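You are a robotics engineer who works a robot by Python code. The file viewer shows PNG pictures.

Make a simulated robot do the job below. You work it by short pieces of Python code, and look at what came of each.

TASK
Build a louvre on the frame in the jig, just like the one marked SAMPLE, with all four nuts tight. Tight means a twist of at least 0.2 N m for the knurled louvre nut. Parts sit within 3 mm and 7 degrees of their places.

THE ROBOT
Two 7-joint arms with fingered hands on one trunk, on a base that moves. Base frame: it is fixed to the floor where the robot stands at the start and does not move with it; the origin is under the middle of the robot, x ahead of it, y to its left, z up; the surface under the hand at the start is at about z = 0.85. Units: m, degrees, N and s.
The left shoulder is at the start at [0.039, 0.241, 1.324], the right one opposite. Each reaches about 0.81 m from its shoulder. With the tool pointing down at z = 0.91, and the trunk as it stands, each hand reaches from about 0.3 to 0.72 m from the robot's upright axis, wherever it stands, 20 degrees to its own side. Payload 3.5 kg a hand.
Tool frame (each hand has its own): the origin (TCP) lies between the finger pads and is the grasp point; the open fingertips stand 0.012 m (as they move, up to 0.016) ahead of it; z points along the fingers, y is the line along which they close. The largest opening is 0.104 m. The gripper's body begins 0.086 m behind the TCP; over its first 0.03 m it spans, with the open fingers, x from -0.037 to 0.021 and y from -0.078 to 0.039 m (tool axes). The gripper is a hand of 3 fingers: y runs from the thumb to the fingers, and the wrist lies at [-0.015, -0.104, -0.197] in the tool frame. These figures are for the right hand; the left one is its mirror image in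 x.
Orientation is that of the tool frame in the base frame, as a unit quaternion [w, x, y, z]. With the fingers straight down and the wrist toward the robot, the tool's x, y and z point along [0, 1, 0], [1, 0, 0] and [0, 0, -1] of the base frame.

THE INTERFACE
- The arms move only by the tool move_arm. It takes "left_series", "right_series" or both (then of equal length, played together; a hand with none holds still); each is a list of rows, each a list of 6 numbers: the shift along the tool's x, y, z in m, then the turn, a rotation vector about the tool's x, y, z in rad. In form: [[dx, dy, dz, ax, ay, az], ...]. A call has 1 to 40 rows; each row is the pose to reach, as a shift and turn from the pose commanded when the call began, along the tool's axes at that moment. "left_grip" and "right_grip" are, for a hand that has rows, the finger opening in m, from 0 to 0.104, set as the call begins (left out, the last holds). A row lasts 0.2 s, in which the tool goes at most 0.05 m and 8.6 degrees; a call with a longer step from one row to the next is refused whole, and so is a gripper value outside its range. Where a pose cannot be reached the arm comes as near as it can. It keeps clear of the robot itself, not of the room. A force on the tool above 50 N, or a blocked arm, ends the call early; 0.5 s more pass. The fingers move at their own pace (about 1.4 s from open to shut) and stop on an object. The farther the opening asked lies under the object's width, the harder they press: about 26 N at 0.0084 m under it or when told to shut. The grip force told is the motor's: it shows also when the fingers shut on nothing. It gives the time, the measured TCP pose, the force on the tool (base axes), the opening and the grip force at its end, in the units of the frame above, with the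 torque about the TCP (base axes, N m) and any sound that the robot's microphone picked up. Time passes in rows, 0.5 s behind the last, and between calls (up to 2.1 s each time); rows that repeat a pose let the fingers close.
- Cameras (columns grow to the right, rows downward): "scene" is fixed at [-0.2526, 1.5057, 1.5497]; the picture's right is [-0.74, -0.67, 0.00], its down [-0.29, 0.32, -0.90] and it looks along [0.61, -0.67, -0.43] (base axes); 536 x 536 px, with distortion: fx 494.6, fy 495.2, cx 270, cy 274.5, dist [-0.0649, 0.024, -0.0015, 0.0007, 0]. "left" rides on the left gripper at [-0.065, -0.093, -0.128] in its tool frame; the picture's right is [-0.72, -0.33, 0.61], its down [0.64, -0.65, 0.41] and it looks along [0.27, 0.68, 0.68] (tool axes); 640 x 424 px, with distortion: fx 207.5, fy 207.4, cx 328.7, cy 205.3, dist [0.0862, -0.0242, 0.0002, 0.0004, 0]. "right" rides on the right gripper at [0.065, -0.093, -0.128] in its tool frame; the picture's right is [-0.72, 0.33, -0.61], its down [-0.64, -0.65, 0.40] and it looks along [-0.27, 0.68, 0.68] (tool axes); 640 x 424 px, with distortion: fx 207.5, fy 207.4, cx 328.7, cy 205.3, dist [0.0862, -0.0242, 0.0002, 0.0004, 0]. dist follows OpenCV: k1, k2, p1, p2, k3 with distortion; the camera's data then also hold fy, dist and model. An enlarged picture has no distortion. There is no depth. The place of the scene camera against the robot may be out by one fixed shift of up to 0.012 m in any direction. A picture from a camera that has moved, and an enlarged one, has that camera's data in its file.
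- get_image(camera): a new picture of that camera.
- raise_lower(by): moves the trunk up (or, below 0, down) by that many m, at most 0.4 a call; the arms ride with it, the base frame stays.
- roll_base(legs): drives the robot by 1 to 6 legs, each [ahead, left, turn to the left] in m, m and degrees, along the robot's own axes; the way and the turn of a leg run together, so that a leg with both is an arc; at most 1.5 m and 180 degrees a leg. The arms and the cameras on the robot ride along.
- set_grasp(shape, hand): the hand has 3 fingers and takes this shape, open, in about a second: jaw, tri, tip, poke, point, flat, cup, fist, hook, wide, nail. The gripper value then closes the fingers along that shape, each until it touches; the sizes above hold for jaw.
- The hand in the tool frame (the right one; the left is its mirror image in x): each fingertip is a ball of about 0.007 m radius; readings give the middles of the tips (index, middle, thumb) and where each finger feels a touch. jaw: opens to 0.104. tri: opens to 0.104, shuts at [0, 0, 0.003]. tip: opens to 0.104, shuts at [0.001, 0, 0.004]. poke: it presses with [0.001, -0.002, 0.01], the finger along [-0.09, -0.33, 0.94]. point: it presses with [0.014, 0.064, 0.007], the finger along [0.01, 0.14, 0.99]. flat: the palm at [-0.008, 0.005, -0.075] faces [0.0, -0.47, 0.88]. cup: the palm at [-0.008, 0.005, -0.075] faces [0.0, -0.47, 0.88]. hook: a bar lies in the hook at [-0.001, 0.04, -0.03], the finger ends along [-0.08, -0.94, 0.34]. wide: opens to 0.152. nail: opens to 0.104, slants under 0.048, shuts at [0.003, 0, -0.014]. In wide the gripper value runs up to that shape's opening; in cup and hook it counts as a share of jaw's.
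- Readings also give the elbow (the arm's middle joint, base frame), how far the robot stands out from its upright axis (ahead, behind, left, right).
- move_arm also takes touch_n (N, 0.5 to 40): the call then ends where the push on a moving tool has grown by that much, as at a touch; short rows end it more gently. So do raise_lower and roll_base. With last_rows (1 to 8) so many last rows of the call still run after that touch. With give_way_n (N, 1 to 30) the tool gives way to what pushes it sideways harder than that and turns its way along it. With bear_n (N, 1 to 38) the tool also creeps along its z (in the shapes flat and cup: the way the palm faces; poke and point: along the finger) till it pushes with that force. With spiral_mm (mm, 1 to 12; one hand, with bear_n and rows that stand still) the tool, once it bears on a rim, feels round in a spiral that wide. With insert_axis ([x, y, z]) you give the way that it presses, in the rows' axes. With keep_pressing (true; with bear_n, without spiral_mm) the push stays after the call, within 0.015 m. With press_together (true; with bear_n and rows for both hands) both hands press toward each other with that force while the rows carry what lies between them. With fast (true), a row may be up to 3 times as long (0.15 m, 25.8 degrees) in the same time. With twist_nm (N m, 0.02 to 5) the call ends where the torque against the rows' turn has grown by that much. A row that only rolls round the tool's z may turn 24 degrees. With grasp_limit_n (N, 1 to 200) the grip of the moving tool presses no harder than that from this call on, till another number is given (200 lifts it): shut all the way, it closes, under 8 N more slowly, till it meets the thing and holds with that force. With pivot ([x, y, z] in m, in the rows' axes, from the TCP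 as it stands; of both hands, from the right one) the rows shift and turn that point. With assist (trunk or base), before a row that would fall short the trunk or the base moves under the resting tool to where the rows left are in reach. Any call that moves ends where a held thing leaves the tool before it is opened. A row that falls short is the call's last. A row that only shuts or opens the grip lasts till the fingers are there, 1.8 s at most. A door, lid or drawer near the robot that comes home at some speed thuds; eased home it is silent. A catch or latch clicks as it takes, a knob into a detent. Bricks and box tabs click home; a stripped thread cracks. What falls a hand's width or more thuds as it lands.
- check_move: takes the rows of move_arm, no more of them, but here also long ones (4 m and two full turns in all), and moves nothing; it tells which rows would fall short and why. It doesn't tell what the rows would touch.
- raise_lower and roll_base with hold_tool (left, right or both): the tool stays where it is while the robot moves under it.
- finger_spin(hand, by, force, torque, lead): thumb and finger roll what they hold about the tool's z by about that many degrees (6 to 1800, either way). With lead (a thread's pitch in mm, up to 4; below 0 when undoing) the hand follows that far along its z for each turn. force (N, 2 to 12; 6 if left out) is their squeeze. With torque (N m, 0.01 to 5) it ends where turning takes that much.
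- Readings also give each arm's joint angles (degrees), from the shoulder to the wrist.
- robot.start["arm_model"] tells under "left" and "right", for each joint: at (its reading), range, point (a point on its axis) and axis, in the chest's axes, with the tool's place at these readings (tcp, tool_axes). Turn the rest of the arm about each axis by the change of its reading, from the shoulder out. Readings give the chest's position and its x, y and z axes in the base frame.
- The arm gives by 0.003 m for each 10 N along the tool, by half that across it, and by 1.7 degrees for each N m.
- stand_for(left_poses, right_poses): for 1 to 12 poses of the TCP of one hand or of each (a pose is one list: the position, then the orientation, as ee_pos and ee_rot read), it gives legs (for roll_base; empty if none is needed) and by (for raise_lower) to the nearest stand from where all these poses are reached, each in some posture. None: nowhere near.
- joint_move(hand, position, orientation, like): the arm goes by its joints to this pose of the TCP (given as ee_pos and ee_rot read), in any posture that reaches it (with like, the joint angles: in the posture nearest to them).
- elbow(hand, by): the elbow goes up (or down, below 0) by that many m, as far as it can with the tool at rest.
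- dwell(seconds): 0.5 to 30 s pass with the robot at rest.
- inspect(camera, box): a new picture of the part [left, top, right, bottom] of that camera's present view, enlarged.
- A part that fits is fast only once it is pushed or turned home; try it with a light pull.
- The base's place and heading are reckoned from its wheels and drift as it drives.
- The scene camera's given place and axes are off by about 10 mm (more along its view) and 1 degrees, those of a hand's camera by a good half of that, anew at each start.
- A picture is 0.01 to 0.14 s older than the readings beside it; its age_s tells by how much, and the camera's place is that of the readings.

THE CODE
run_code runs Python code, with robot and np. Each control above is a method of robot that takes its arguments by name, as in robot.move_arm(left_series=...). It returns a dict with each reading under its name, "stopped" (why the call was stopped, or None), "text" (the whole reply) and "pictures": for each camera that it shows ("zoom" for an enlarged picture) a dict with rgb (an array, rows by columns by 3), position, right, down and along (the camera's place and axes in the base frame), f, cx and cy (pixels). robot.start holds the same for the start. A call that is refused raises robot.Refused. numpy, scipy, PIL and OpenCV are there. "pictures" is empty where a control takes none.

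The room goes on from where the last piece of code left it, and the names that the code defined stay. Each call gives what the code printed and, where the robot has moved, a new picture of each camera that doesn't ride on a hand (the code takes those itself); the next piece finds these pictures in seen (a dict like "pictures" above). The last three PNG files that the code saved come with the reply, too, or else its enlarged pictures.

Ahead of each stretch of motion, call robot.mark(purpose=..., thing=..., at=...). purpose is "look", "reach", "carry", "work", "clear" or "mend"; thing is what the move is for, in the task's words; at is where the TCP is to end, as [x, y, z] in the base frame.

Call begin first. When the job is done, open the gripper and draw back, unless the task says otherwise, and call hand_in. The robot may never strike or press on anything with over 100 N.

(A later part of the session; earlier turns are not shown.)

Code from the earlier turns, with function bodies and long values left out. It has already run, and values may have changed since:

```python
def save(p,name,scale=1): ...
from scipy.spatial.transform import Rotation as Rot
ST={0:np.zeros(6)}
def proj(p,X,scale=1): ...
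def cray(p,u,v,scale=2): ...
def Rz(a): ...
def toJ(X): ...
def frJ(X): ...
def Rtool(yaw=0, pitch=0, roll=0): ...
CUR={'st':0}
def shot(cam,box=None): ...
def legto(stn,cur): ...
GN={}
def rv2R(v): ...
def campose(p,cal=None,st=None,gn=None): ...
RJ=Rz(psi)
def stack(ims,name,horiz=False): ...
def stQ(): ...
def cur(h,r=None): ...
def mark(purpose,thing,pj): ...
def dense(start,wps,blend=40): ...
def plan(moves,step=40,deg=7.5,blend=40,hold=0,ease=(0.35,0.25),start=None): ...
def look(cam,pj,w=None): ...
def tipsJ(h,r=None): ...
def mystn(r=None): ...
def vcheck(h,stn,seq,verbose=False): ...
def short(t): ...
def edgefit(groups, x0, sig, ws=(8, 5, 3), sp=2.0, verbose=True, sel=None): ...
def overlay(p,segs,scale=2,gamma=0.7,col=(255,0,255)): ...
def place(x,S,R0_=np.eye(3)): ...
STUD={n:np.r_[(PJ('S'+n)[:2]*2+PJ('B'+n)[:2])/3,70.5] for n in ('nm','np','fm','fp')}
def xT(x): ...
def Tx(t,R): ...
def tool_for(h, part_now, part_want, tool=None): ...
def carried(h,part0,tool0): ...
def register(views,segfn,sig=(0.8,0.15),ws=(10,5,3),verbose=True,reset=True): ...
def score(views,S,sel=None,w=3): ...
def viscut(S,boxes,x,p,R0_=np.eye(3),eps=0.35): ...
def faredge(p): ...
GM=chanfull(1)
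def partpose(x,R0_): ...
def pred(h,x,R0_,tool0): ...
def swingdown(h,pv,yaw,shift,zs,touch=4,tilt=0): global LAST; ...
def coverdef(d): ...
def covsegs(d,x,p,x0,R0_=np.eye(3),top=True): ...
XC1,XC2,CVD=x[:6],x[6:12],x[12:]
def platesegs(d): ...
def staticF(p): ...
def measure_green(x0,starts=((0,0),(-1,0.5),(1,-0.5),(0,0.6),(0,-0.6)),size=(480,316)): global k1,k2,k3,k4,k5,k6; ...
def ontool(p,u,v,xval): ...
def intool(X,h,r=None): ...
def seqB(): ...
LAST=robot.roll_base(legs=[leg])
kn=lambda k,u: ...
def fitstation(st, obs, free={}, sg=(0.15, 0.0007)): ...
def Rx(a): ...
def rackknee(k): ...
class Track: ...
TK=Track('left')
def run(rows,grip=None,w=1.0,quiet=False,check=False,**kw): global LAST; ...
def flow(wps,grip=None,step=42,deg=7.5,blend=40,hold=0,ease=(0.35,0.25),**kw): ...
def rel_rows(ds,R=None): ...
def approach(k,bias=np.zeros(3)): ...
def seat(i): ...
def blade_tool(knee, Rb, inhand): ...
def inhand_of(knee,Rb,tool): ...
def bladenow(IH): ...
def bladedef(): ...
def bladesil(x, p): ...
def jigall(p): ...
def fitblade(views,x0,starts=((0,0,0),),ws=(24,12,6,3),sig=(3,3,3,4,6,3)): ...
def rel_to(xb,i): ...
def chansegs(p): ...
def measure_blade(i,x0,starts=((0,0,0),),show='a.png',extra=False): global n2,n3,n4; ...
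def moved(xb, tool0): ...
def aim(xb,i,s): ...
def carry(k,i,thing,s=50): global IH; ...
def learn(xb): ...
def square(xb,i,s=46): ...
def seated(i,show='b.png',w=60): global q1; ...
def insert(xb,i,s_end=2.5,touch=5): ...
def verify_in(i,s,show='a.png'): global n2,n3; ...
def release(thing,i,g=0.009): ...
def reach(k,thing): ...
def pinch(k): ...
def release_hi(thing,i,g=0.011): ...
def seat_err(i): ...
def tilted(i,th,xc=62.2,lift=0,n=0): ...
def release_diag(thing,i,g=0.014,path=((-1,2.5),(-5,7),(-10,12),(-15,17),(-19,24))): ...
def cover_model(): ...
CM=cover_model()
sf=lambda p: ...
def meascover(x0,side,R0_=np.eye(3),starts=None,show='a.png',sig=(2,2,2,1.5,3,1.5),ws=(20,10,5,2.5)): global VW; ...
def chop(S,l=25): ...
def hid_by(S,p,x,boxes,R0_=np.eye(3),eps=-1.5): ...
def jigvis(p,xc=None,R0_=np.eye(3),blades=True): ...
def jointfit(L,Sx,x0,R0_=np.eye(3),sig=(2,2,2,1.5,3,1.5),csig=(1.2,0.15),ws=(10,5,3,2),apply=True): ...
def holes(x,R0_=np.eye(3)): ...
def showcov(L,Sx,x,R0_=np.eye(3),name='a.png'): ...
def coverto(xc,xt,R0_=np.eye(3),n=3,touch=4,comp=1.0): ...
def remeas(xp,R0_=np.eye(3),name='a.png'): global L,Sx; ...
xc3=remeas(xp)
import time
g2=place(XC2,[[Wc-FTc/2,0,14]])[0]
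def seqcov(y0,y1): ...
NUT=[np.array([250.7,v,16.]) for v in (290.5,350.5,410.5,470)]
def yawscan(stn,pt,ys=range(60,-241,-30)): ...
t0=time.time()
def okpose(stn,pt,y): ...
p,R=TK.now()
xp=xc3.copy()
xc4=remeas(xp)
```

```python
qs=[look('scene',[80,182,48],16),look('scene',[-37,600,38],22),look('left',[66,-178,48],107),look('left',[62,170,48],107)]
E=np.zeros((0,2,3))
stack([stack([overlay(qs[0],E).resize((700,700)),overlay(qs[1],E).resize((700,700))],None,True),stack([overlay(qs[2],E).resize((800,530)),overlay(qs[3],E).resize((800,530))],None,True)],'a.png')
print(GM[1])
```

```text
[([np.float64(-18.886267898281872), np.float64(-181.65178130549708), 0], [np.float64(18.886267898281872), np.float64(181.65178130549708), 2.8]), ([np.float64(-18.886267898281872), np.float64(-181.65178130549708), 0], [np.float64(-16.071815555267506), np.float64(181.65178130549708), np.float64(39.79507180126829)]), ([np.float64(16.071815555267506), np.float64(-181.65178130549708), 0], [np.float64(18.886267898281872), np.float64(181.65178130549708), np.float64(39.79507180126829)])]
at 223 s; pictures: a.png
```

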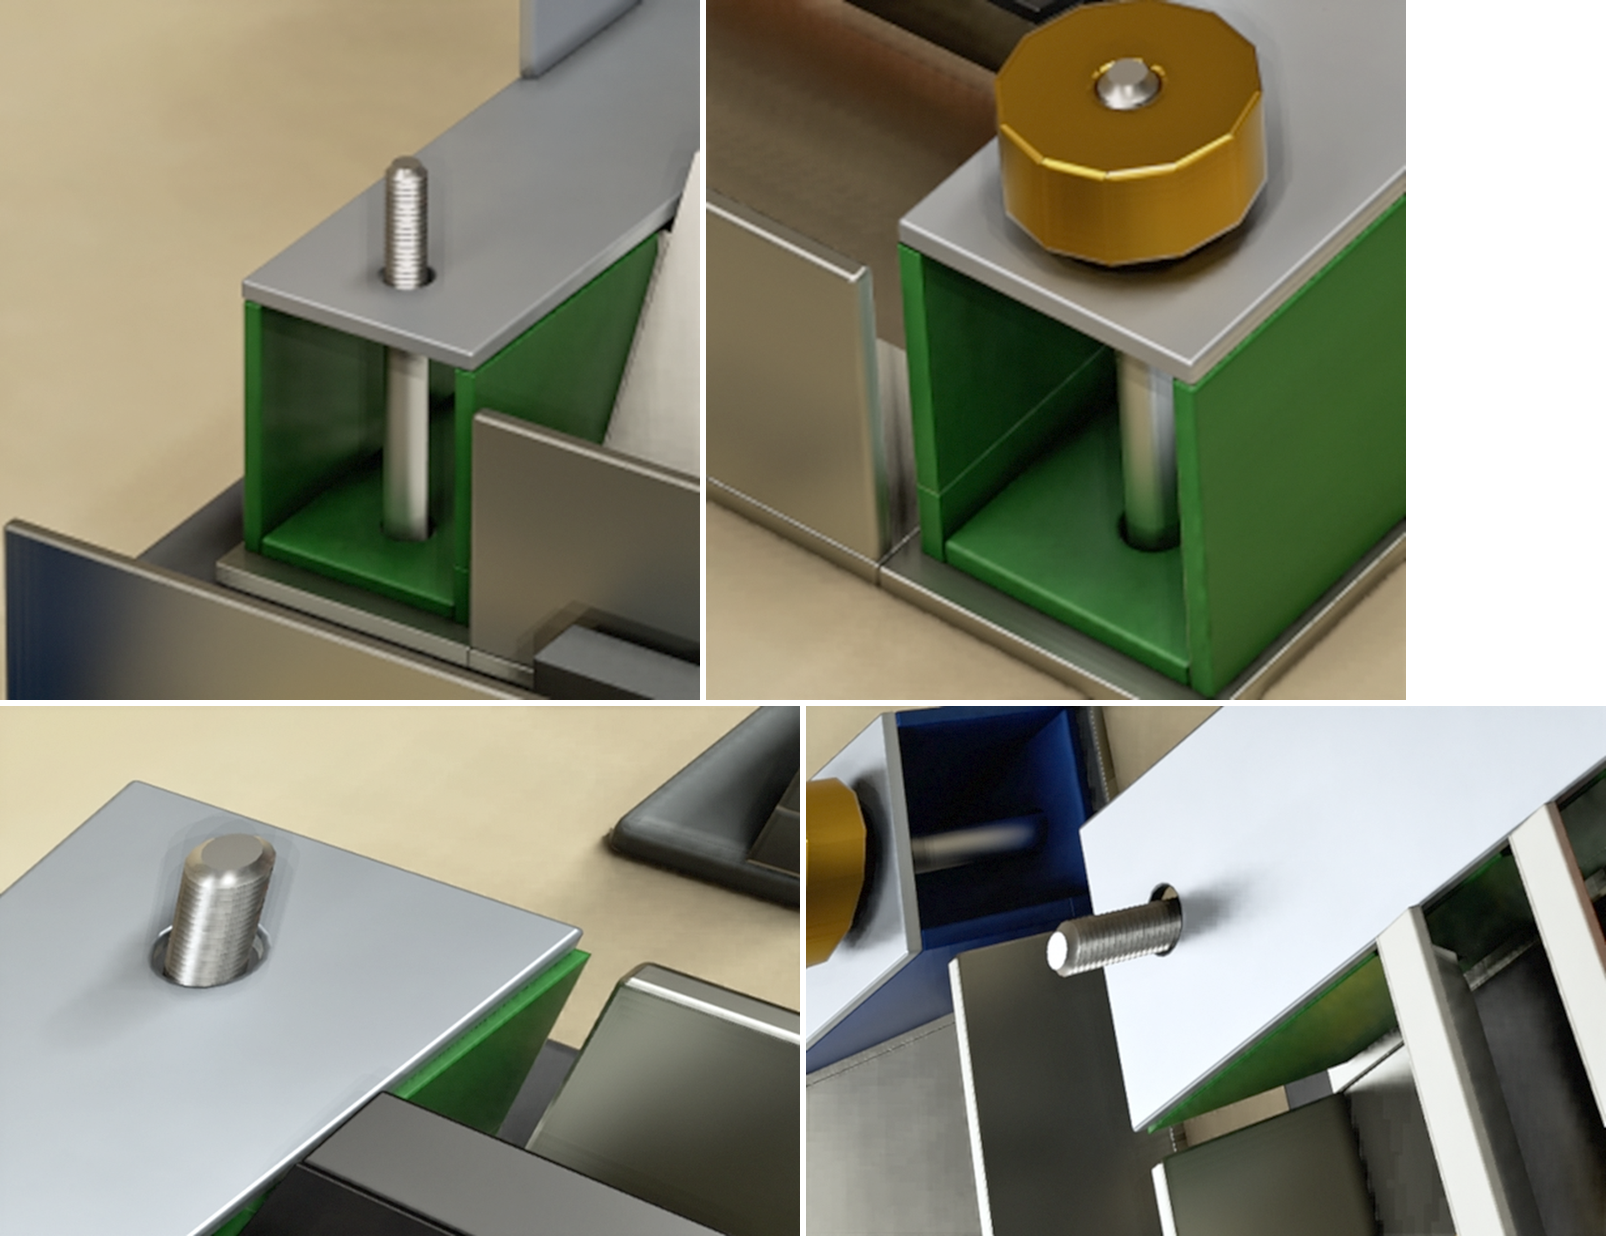

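```python
XCOV1=xc4.copy(); XCOV1[3:5]=0; PLACED=[(XCOV1,np.eye(3))]
stn=(-358,78,-32); print(short(vcheck('left',stn,seqcov(-6,-184))))
leg=legto(stn,LAST['robot x, y, heading']); print(leg)
mark('reach','cover',g2)
LAST=robot.roll_base(legs=[leg]); print(LAST['stopped'],LAST['robot x, y, heading'])
CUR['st']=4; ST[4]=ST[3].copy(); TK.reset(); print(mystn(),cur('left')[0],cur('right')[0])
w1=shot('left'); w2=shot('right')
def known(p): return np.concatenate([jigvis(p),chop(place(XC2,viscut(*CM,XC2,p)),30)])
def front(p,S):
    R,o=campose(p); X=frJ(S.reshape(-1,3)/1000)-o; z=X@R[:,2]; ok=((z>0.03)&(np.abs(X@R[:,0])<1.6*z)&(np.abs(X@R[:,1])<1.1*z)).reshape(-1,2).all(1); return S[ok]
stack([overlay(w1,front(w1,known(w1))),overlay(w2,front(w2,known(w2)))],'a.png')
```

```text
ok
target [0.1122 0.4806] -22.275589521292737
[-0.175595089714071, 0.4551915434611774, -7.375589521292734]
None [0.1191, 0.4726, -22.2]
(np.float64(-352.522879443245), np.float64(68.96215740847884), np.float64(-31.924410478707262)) [212.8933 401.6381 127.0845] [-126.7006 -376.3802  207.4845]
at 226 s; pictures: scene, a.png
```

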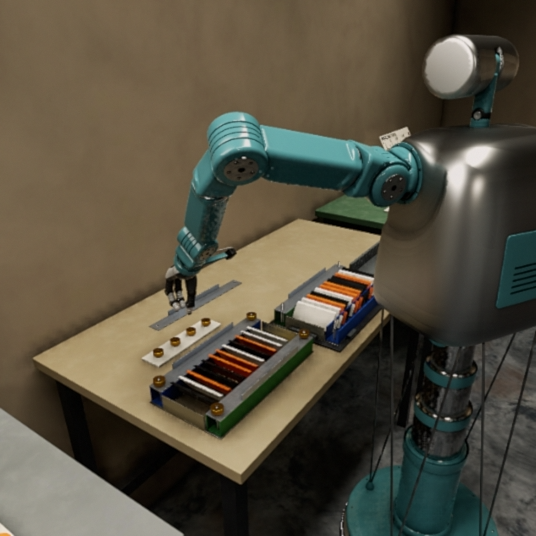

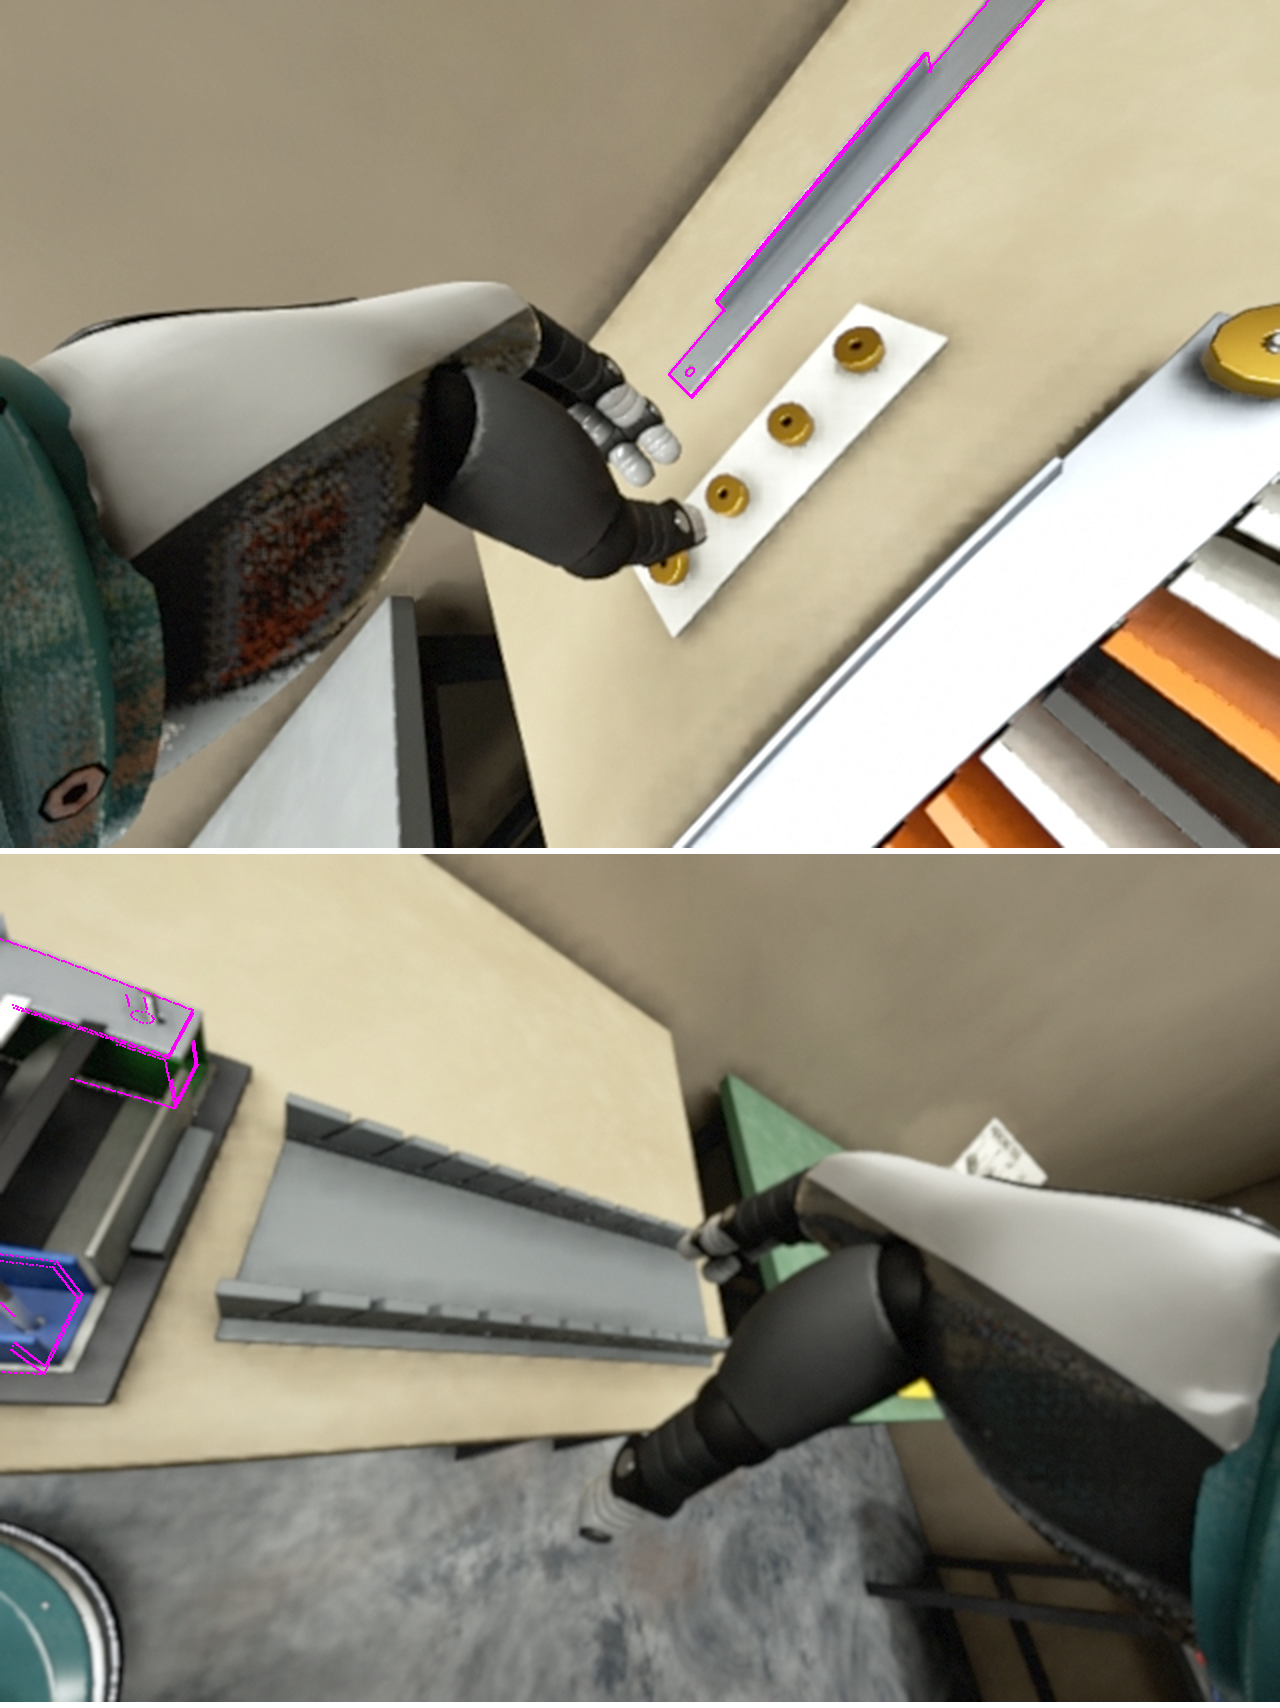

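```python
def fitst_edges(views,segfn,ws=(24,12,6,3),csig=(0.7,0.12)):
    st=CUR['st']; gs=[]; 
    for p in views:
        campose(p)
        if p['_k'] not in gs: gs.append(p['_k']); GN[p['_k']]=np.zeros(6)
    SG={id(p):front(p,segfn(p)) for p in views}; OJ={id(p):toJ(campose(p)[1])*1000 for p in views}
    def fn(x,p):
        S=SG[id(p)]@Rz(np.radians(x[2])).T+[x[0],x[1],0]; y=x[3+6*gs.index(p['_k']):][:6]; oj=OJ[id(p)]
        return (S-oj)@rv2R(np.radians(y[3:])).T+oj+y[:3]
    x=edgefit([(views,fn)],np.zeros(3+6*len(gs)),[10,10,1]+([csig[0]]*3+[csig[1]]*3)*len(gs),ws=ws)
    # believed = A*true+t  ->  true = A^T (believed - t)
    A=Rz(np.radians(x[2])); s=ST[st]; Q=rv2R(s[:3]); tj=toJ(s[3:])*1000; tj2=A.T@(tj-[x[0],x[1],0])
    ST[st]=np.r_[Rot.from_matrix(A.T@Q).as_rotvec(),frJ(tj2/1000)]; TK.reset(); return x
Lv=[look('left',[360,330,5],150),look('left',[365,170,5],200),look('left',[360,90,5],200)]
Rv=[look('right',[80,-170,45],150),look('right',[-80,-175,40],150)]
x=fitst_edges(Lv+Rv,known); print(mystn(),cur('left')[0])
stack([stack([overlay(q,front(q,known(q))).resize((800,530)) for q in Lv[:2]],None,True),stack([overlay(q,front(q,known(q))).resize((800,530)) for q in Rv],None,True)],'a.png')
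nz=[look('left',NUT[i],107) for i in range(4)]; save(nz[1],'b.png',2)
ns=look('scene',[250,380,15],75); save(ns,'c.png',2)
```

```text
n 1398 median 0.56 inl 0.63 x [ 1.81 -0.6  -0.01  0.01 -0.39 -0.51 -0.15 -0.04  0.07 -0.    0.39  1.28  0.01  0.13 -0.01] sd [0.57 0.6  0.07 0.6  0.59 0.43 0.05 0.07 0.07 0.6  0.59 0.38 0.08 0.08 0.07]
(np.float64(-354.34139624874155), np.float64(69.51199313271789), np.float64(-31.916550411198898)) [211.0292 402.2655 127.0845]
at 226 s; pictures: a.png, b.png, c.png
```

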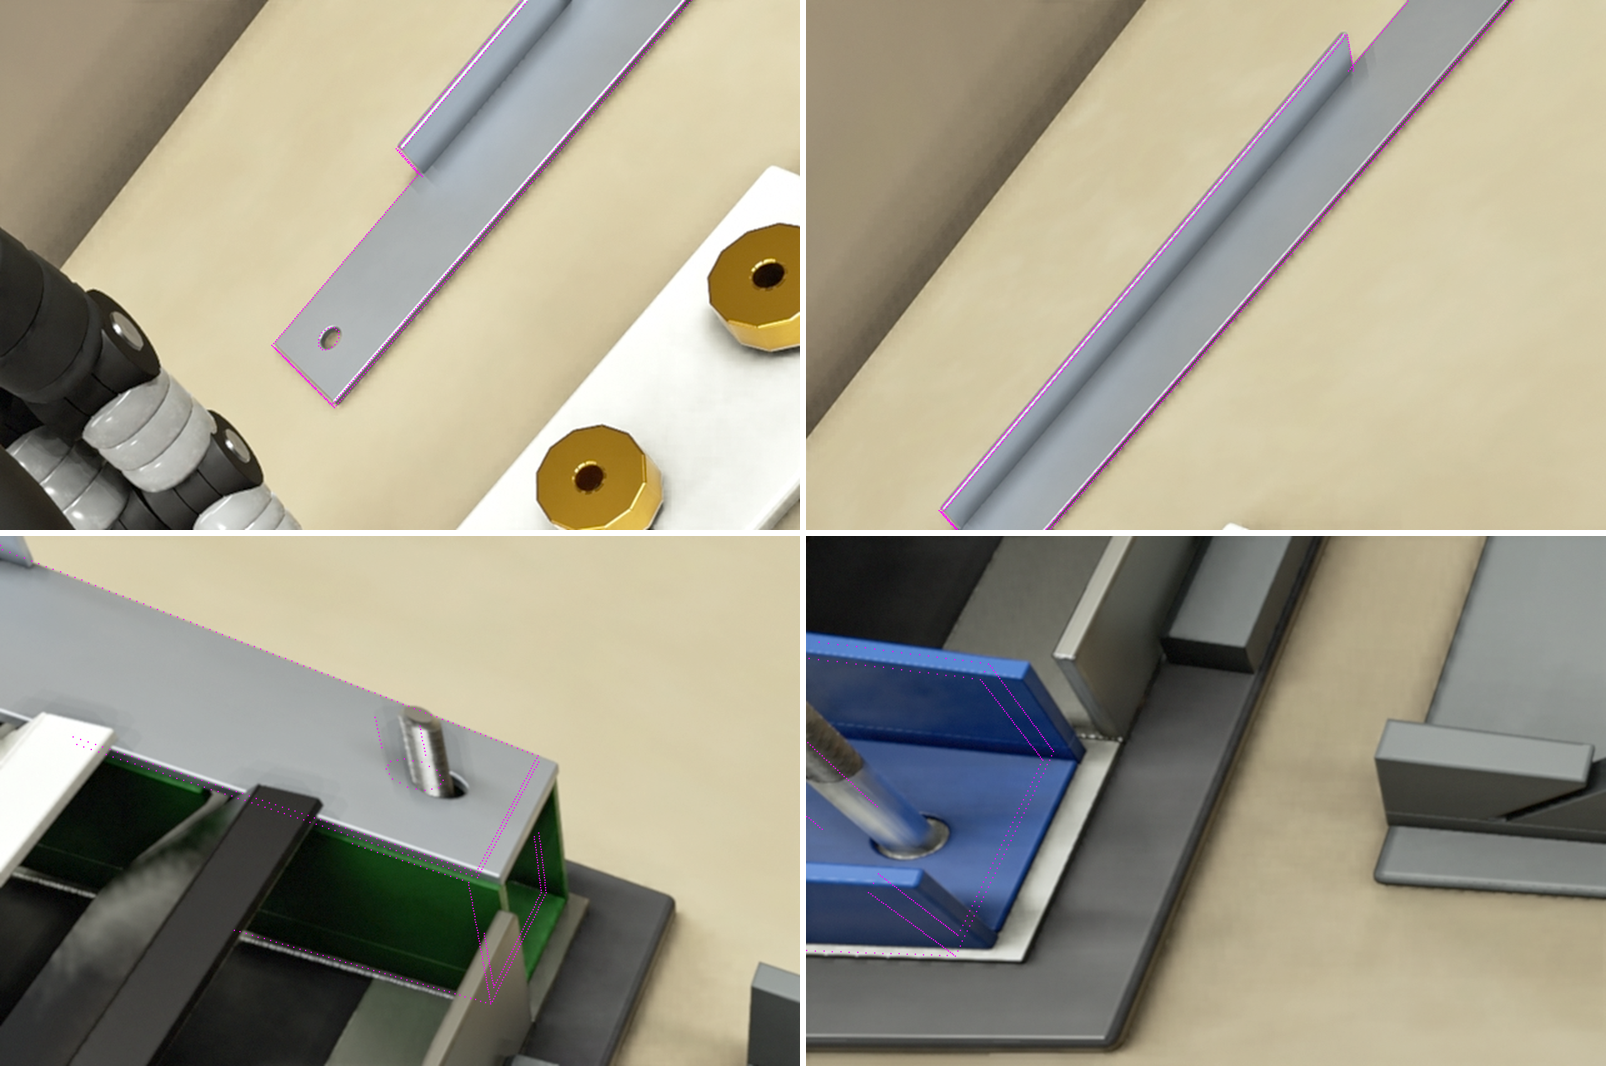

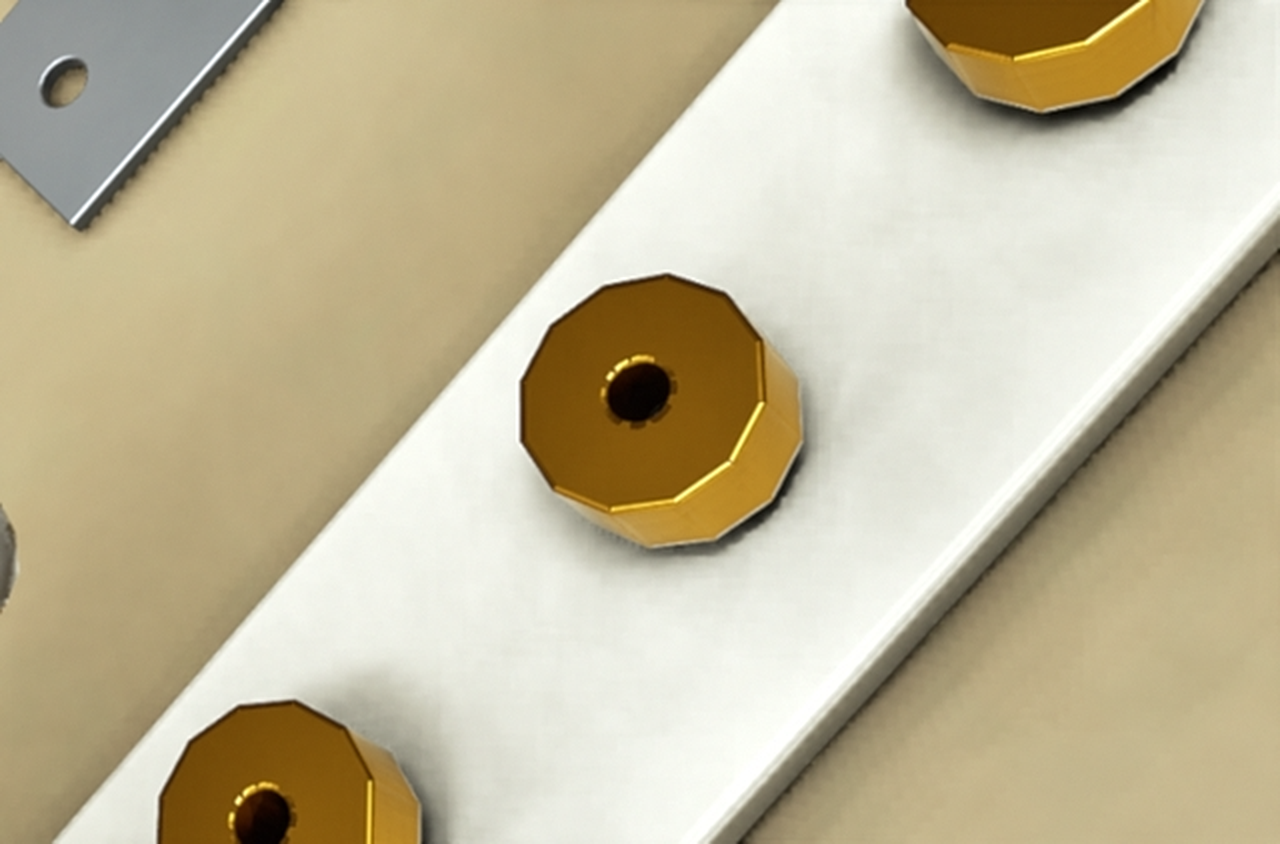

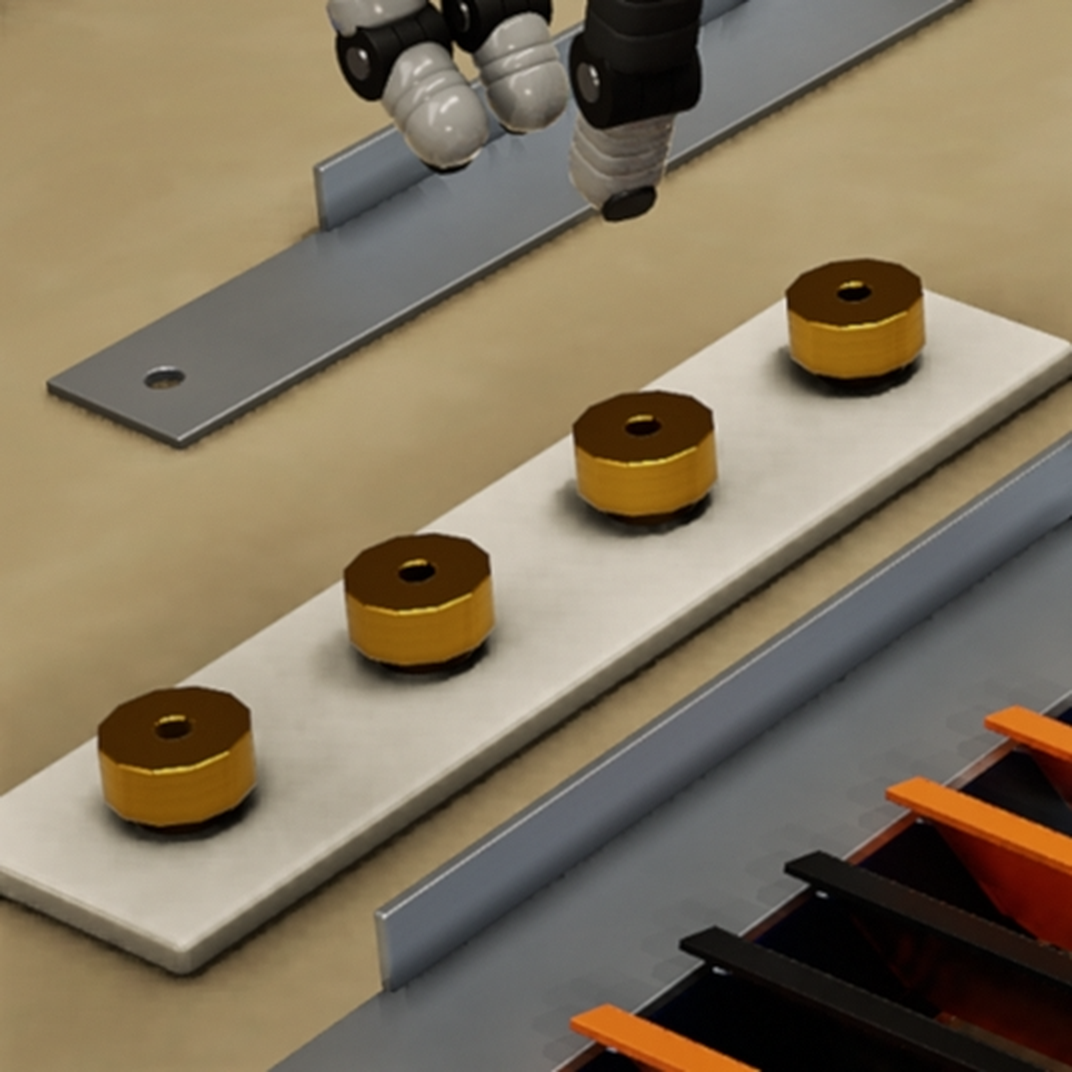

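```python
xr=register(Lv,lambda p:front(p,known(p)),sig=(1,0.15),ws=(8,4,2.5))
def nutsegs(p,x,r=14.3,hh=12.0,rh=3.7):
    # x: top centre (u,v,h), tilt x, tilt y, yaw ; visible edges only
    Rm=rv2R(np.radians([x[3],x[4],0]))@Rz(np.radians(x[5])); c=(toJ(campose(p)[1])*1000-x[:3])@Rm
    a=np.radians(np.arange(13)*30.); V=np.c_[r*np.cos(a),r*np.sin(a),np.zeros(13)]; S=[[V[i],V[i+1]] for i in range(12)]
    vis=[(np.array([np.cos(b),np.sin(b),0])@(c-(V[i]+V[i+1])/2))>0 for i,b in enumerate(a[:12]+np.radians(15))]
    return Rm,V,S,vis
def nutmodel(p,x0,rh=3.7):
    Rm,V,S,vis=nutsegs(p,x0); idx=[]
    for i in range(12):
        idx.append((i,0,i+1,0))
        if vis[i]: idx.append((i,1,i+1,1))
        if vis[i]!=vis[i-1]: idx.append((i,0,i,1))
    return np.array(idx)
def nutplace(x,idx,r,hh):
    Rm=rv2R(np.radians([x[3],x[4],0]))@Rz(np.radians(x[5]))
    f=lambda i,k: np.c_[r*np.cos(np.radians(30.*i)),r*np.sin(np.radians(30.*i)),-hh*k]
    return np.stack([f(idx[:,0],idx[:,1]),f(idx[:,2],idx[:,3])],1)@Rm.T+x[:3]
NX=[]
for i in range(4):
    sv=look('scene',NUT[i],22); vs=[nz[i],sv]; best=None
    for y0 in (0,10,20):
        x0=np.r_[NUT[i][:2],23,0,0,y0]; I={id(p):nutmodel(p,x0) for p in vs}
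        x=edgefit([(vs,lambda x,p:nutplace(np.r_[x[:3],0,0,x[3]],I[id(p)],x[4],x[5]))],np.r_[x0[:3],y0,14.3,12],[2,2,1.5,8,0.6,1],ws=(14,7,4,2.5),verbose=False,sp=1.0)
        sc=sum(score([p],nutplace(np.r_[x[:3],0,0,x[3]],I[id(p)],x[4],x[5])) for p in vs)
        if best is None or sc>best[0]: best=(sc,x,I,sv)
    print(i,best[0],np.round(best[1],2)); NX.append(best)
ims=[]
for i,(sc,x,I,sv) in enumerate(NX): ims.append(stack([overlay(p,nutplace(np.r_[x[:3],0,0,x[3]],I[id(p)],x[4],x[5])).resize((640,424) if p['cam']=='left' else (424,424)) for p in (nz[i],sv)],None,True))
stack([stack(ims[:2],None,True),stack(ims[2:],None,True)],'a.png')
```

```text
n 1214 median 0.45 inl 0.9 x [-0.74 -0.92 -0.51 -0.07 -0.12  0.13] sd [0.38 0.5  0.51 0.06 0.08 0.06]
0 421 [250.63 290.26  22.26  -0.41  13.46  11.26]
1 427 [250.98 349.98  22.28  29.79  13.46  11.25]
2 427 [250.85 410.26  22.35  30.23  13.47  11.23]
3 367 [250.54 470.67  22.75  -0.53  13.29  11.57]
at 226 s; pictures: none, as the robot has not moved
```

```python
NUTP=[np.r_[b[1][:2],22.3] for b in NX]
RC2=Rtool(-6,0,0); p,R=TK.now(); mark('reach','cover',g2)
flow([(g2+[-12,12,75],RC2,55),(g2+[0,0,35],RC2,12),(g2+[0,0,4.5],RC2)],0.020,ease=(0.3,0.12))
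print(np.round(tipsJ('left'),1))
n2=look('left',g2+[-30,0,0],420); za=look('left',place(XC2,[[0,140,2]])[0],150); zb=look('left',place(XC2,[[0,-140,2]])[0],260); n3=look('scene',g2+[-10,0,10],90)
xr=register([n2,za,zb],lambda p: place(XC2,viscut(*CM,XC2,p)),sig=(1.5,0.2),ws=(14,8,4,2.5))
R_,o_=campose(n2); oj=toJ(o_)*1000; tp=cur('left')[0]; tt=tp-(xr[:3]+np.cross(np.radians(xr[3:]),tp-oj)); print('true TCP about',np.round(tt,1),g2)
stack([overlay(n2,place(XC2,viscut(*CM,XC2,n2))).resize((1000,662)),overlay(n3,place(XC2,viscut(*CM,XC2,n3))).resize((662,662))],'a.png',True)
```

```text
t 228.4 J [376.8 194.8  20.5] err [-0.   0.1  0.5  0.2  0.2 -0.1] F [-0.5 -0.9 -0.4] w 0.018 g 0.0 touch 0 []
[[393.7 187.1  16.3]
 [394.9 204.1  17. ]
 [358.9 196.2  17.5]]
n 957 median 0.49 inl 0.65 x [ 0.   -0.18  0.29  0.12 -0.07  0.34] sd [0.3  0.24 0.2  0.04 0.12 0.03]
true TCP about [376.9 194.1  20. ] [377.3055 194.73    13.9868]
at 228 s; pictures: scene, a.png
```

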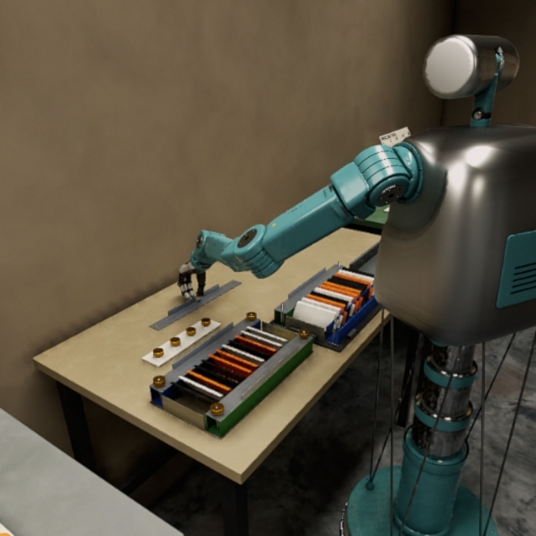

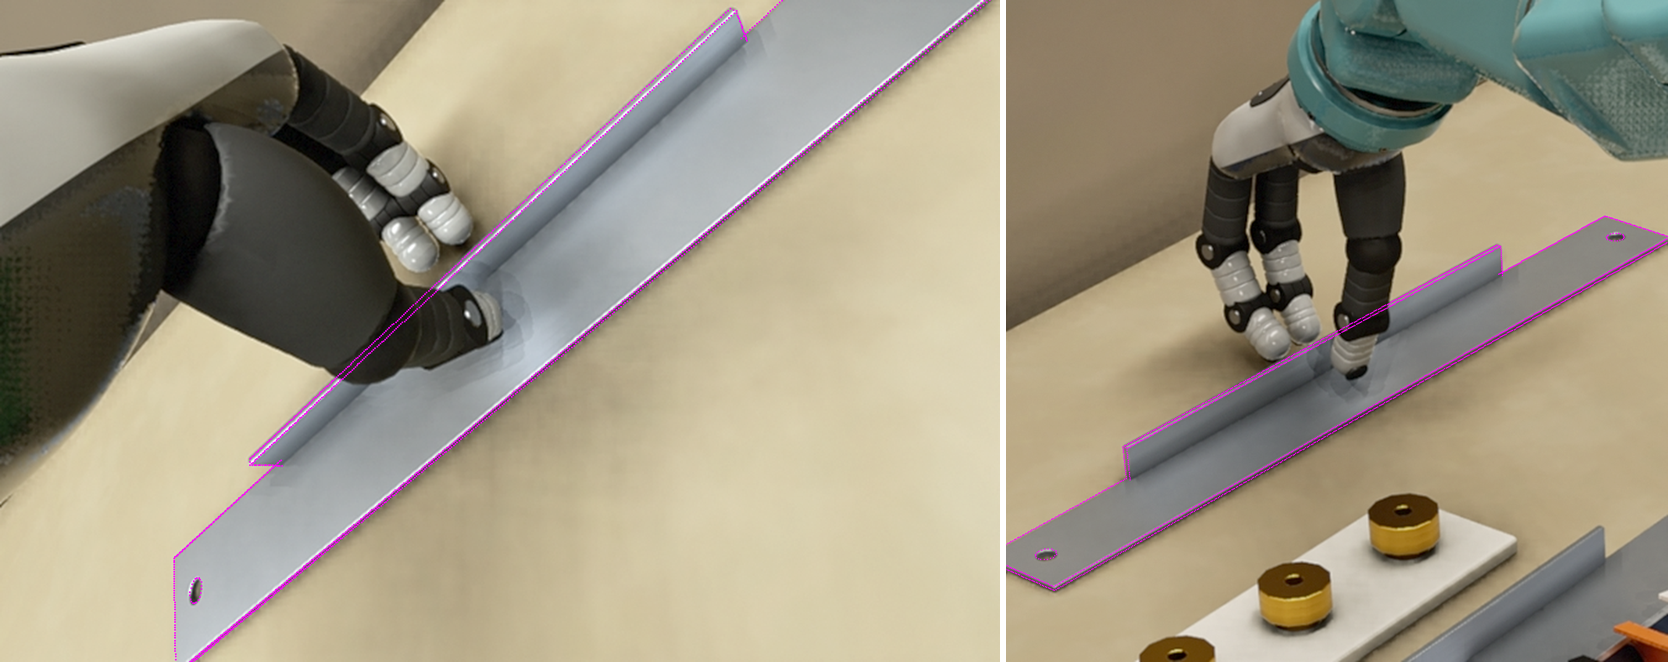

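```python
d=np.array([0.3,0.4,-5.6])
run(rel_rows([d*0.6,d,d,d,d],RC2),0.0,w=0.5,grasp_limit_n=18)
print(np.round(tipsJ('left'),1),LAST.get('left_touch'))
FL2=Rz(np.pi); XT2=np.array([-78.8,-0.1,51.0,0,0,0.07])
tool0=cur('left'); hv=tool_for('left',xT(XC2),(XT2[:3]+[0,0,85-51],xT(XT2)[1]@FL2),tool=tool0); print(hv[0])
p,R=TK.now()
W=[(p+[-8,-3,70],R,30),(np.array([300,160,135.]),Rtool(-45),60),(np.array([200,110,135.]),Rtool(-95),60),(np.array([90,55,130.]),Rtool(-145),60),(np.array([-40,10,122.]),hv[1],50),hv]
rows=plan({'left':W},40,7.5,ease=(0.12,0.12),start={'left':TK.now()})['left_series']; print(len(rows),robot.check_move(left_series=rows)['text'][:400])
s_=shot('scene')
print([ (h,np.round(proj(s_,frJ(np.array([-354,70,h])/1000))[0])) for h in (0,100,150,200)])
cp_=np.array(LAST['chest position']); print(toJ(stQ()[0]@cp_+stQ()[1])*1000, LAST['stands out'])
```

```text
t 229.9 J [376.2 193.3  13.3] err [-0.7 -1.5 -0.9  0.2  0.1 -0.1] F [0.3 0.1 1.5] w 0.0 g 17.8 touch 3 []
[[383.5 186.   10.5]
 [383.4 204.8   9.5]
 [370.  193.5  10.3]] [[-0.0063, 0.0014, 0.0037], [0.0118, 0.0006, 0.0034], [0.0001, -0.0033, 0.005]]
[-95.6349   1.3594  98.2977]
30 every row is in reach
left fingertips at the last pose, as now bent (base frame): [[0.379, 0.453, 0.944], [0.382, 0.435, 0.943], [0.393, 0.448, 0.944]]
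[(0, array([450., 358.])), (100, array([457., 323.])), (150, array([460., 304.])), (200, array([463., 285.]))]
[-341.2214   54.8879  470.4845] [0.597, 0.24, 0.538, 0.501]
at 230 s; pictures: scene
```

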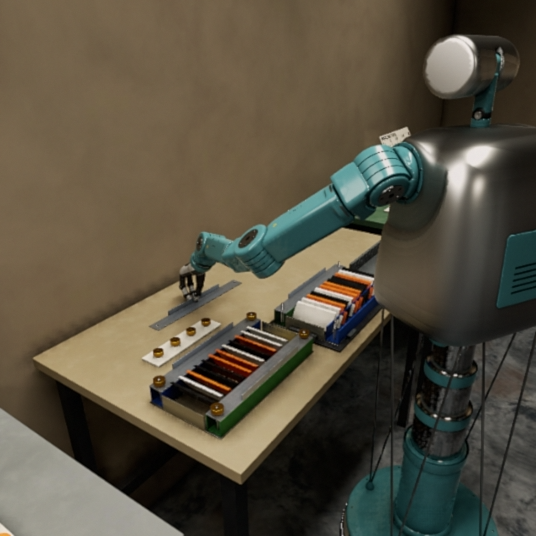

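```python
for h_ in (100,130,160):
    o,dd=cray(s_,374*2,292*2); o=toJ(o)*1000; dd=dd@RJ; print(h_,np.round(o+dd*(h_-o[2])/dd[2]))
Pd,Rd=dense(TK.now(),W,40); ih2=inhand_of(*xT(XC2),tool0)
C=np.array([[s*19,e*182,0] for s in (1,-1) for e in (1,-1)])@ih2[1].T+ih2[0]
X=np.array([pp+C@(RJ.T@rr).T for pp,rr in zip(Pd,Rd)]); print('min u',X[:,:,0].min(), 'min h over jig', X[Pd[:,0]<330][:,:,2].min())
```

```text
100 [-121.   25.  100.]
130 [-143.   82.  130.]
160 [-164.  138.  160.]
min u -98.02234071144943 min h over jig 84.99999999999999
at 230 s; pictures: none, as the robot has not moved
```

```python
mark('carry','cover',hv[0]-[0,0,34])
run(rows,check=True)
t_,R_=carried('left',xT(XC2),tool0); xp=Tx(t_,R_@FL2.T); print(np.round(xp,2))
def meascover(x0,side,R0_=np.eye(3)):
    global VW,Rv
    e0=x0[:3]+[0,-150,0]; e1=x0[:3]+[0,150,0]
    L=[look('left',x0[:3],600),look('left',e0+[0,0,-10],160),look('left',e1+[0,0,-10],240)]
    Sx=[look('scene',x0[:3]+[0,70,0],50),look('scene',e1+[0,0,-5],55)]
    Rv=[look('right',e0+[0,-15,-10],170)]
    return L,Sx
L,Sx=meascover(xp,'n',FL2); showcov(L,Sx,xp,FL2); overlay(Rv[0],np.concatenate([place(xp,viscut(*CM,xp,Rv[0],FL2),FL2),jigvis(Rv[0],xp,FL2)])).save('b.png')
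```

```text
t 236.3 J [-96.1  -1.4  96. ] err [-0.6 -0.8 -0.5 -0.1  0.2  0.1] F [ 0.5 -0.8 -0.7] w 0.0 g 18.8 touch 3 []
[-79.26  -2.78  82.68  -0.     0.01   0.3 ]
at 236 s; pictures: scene, a.png, b.png
```

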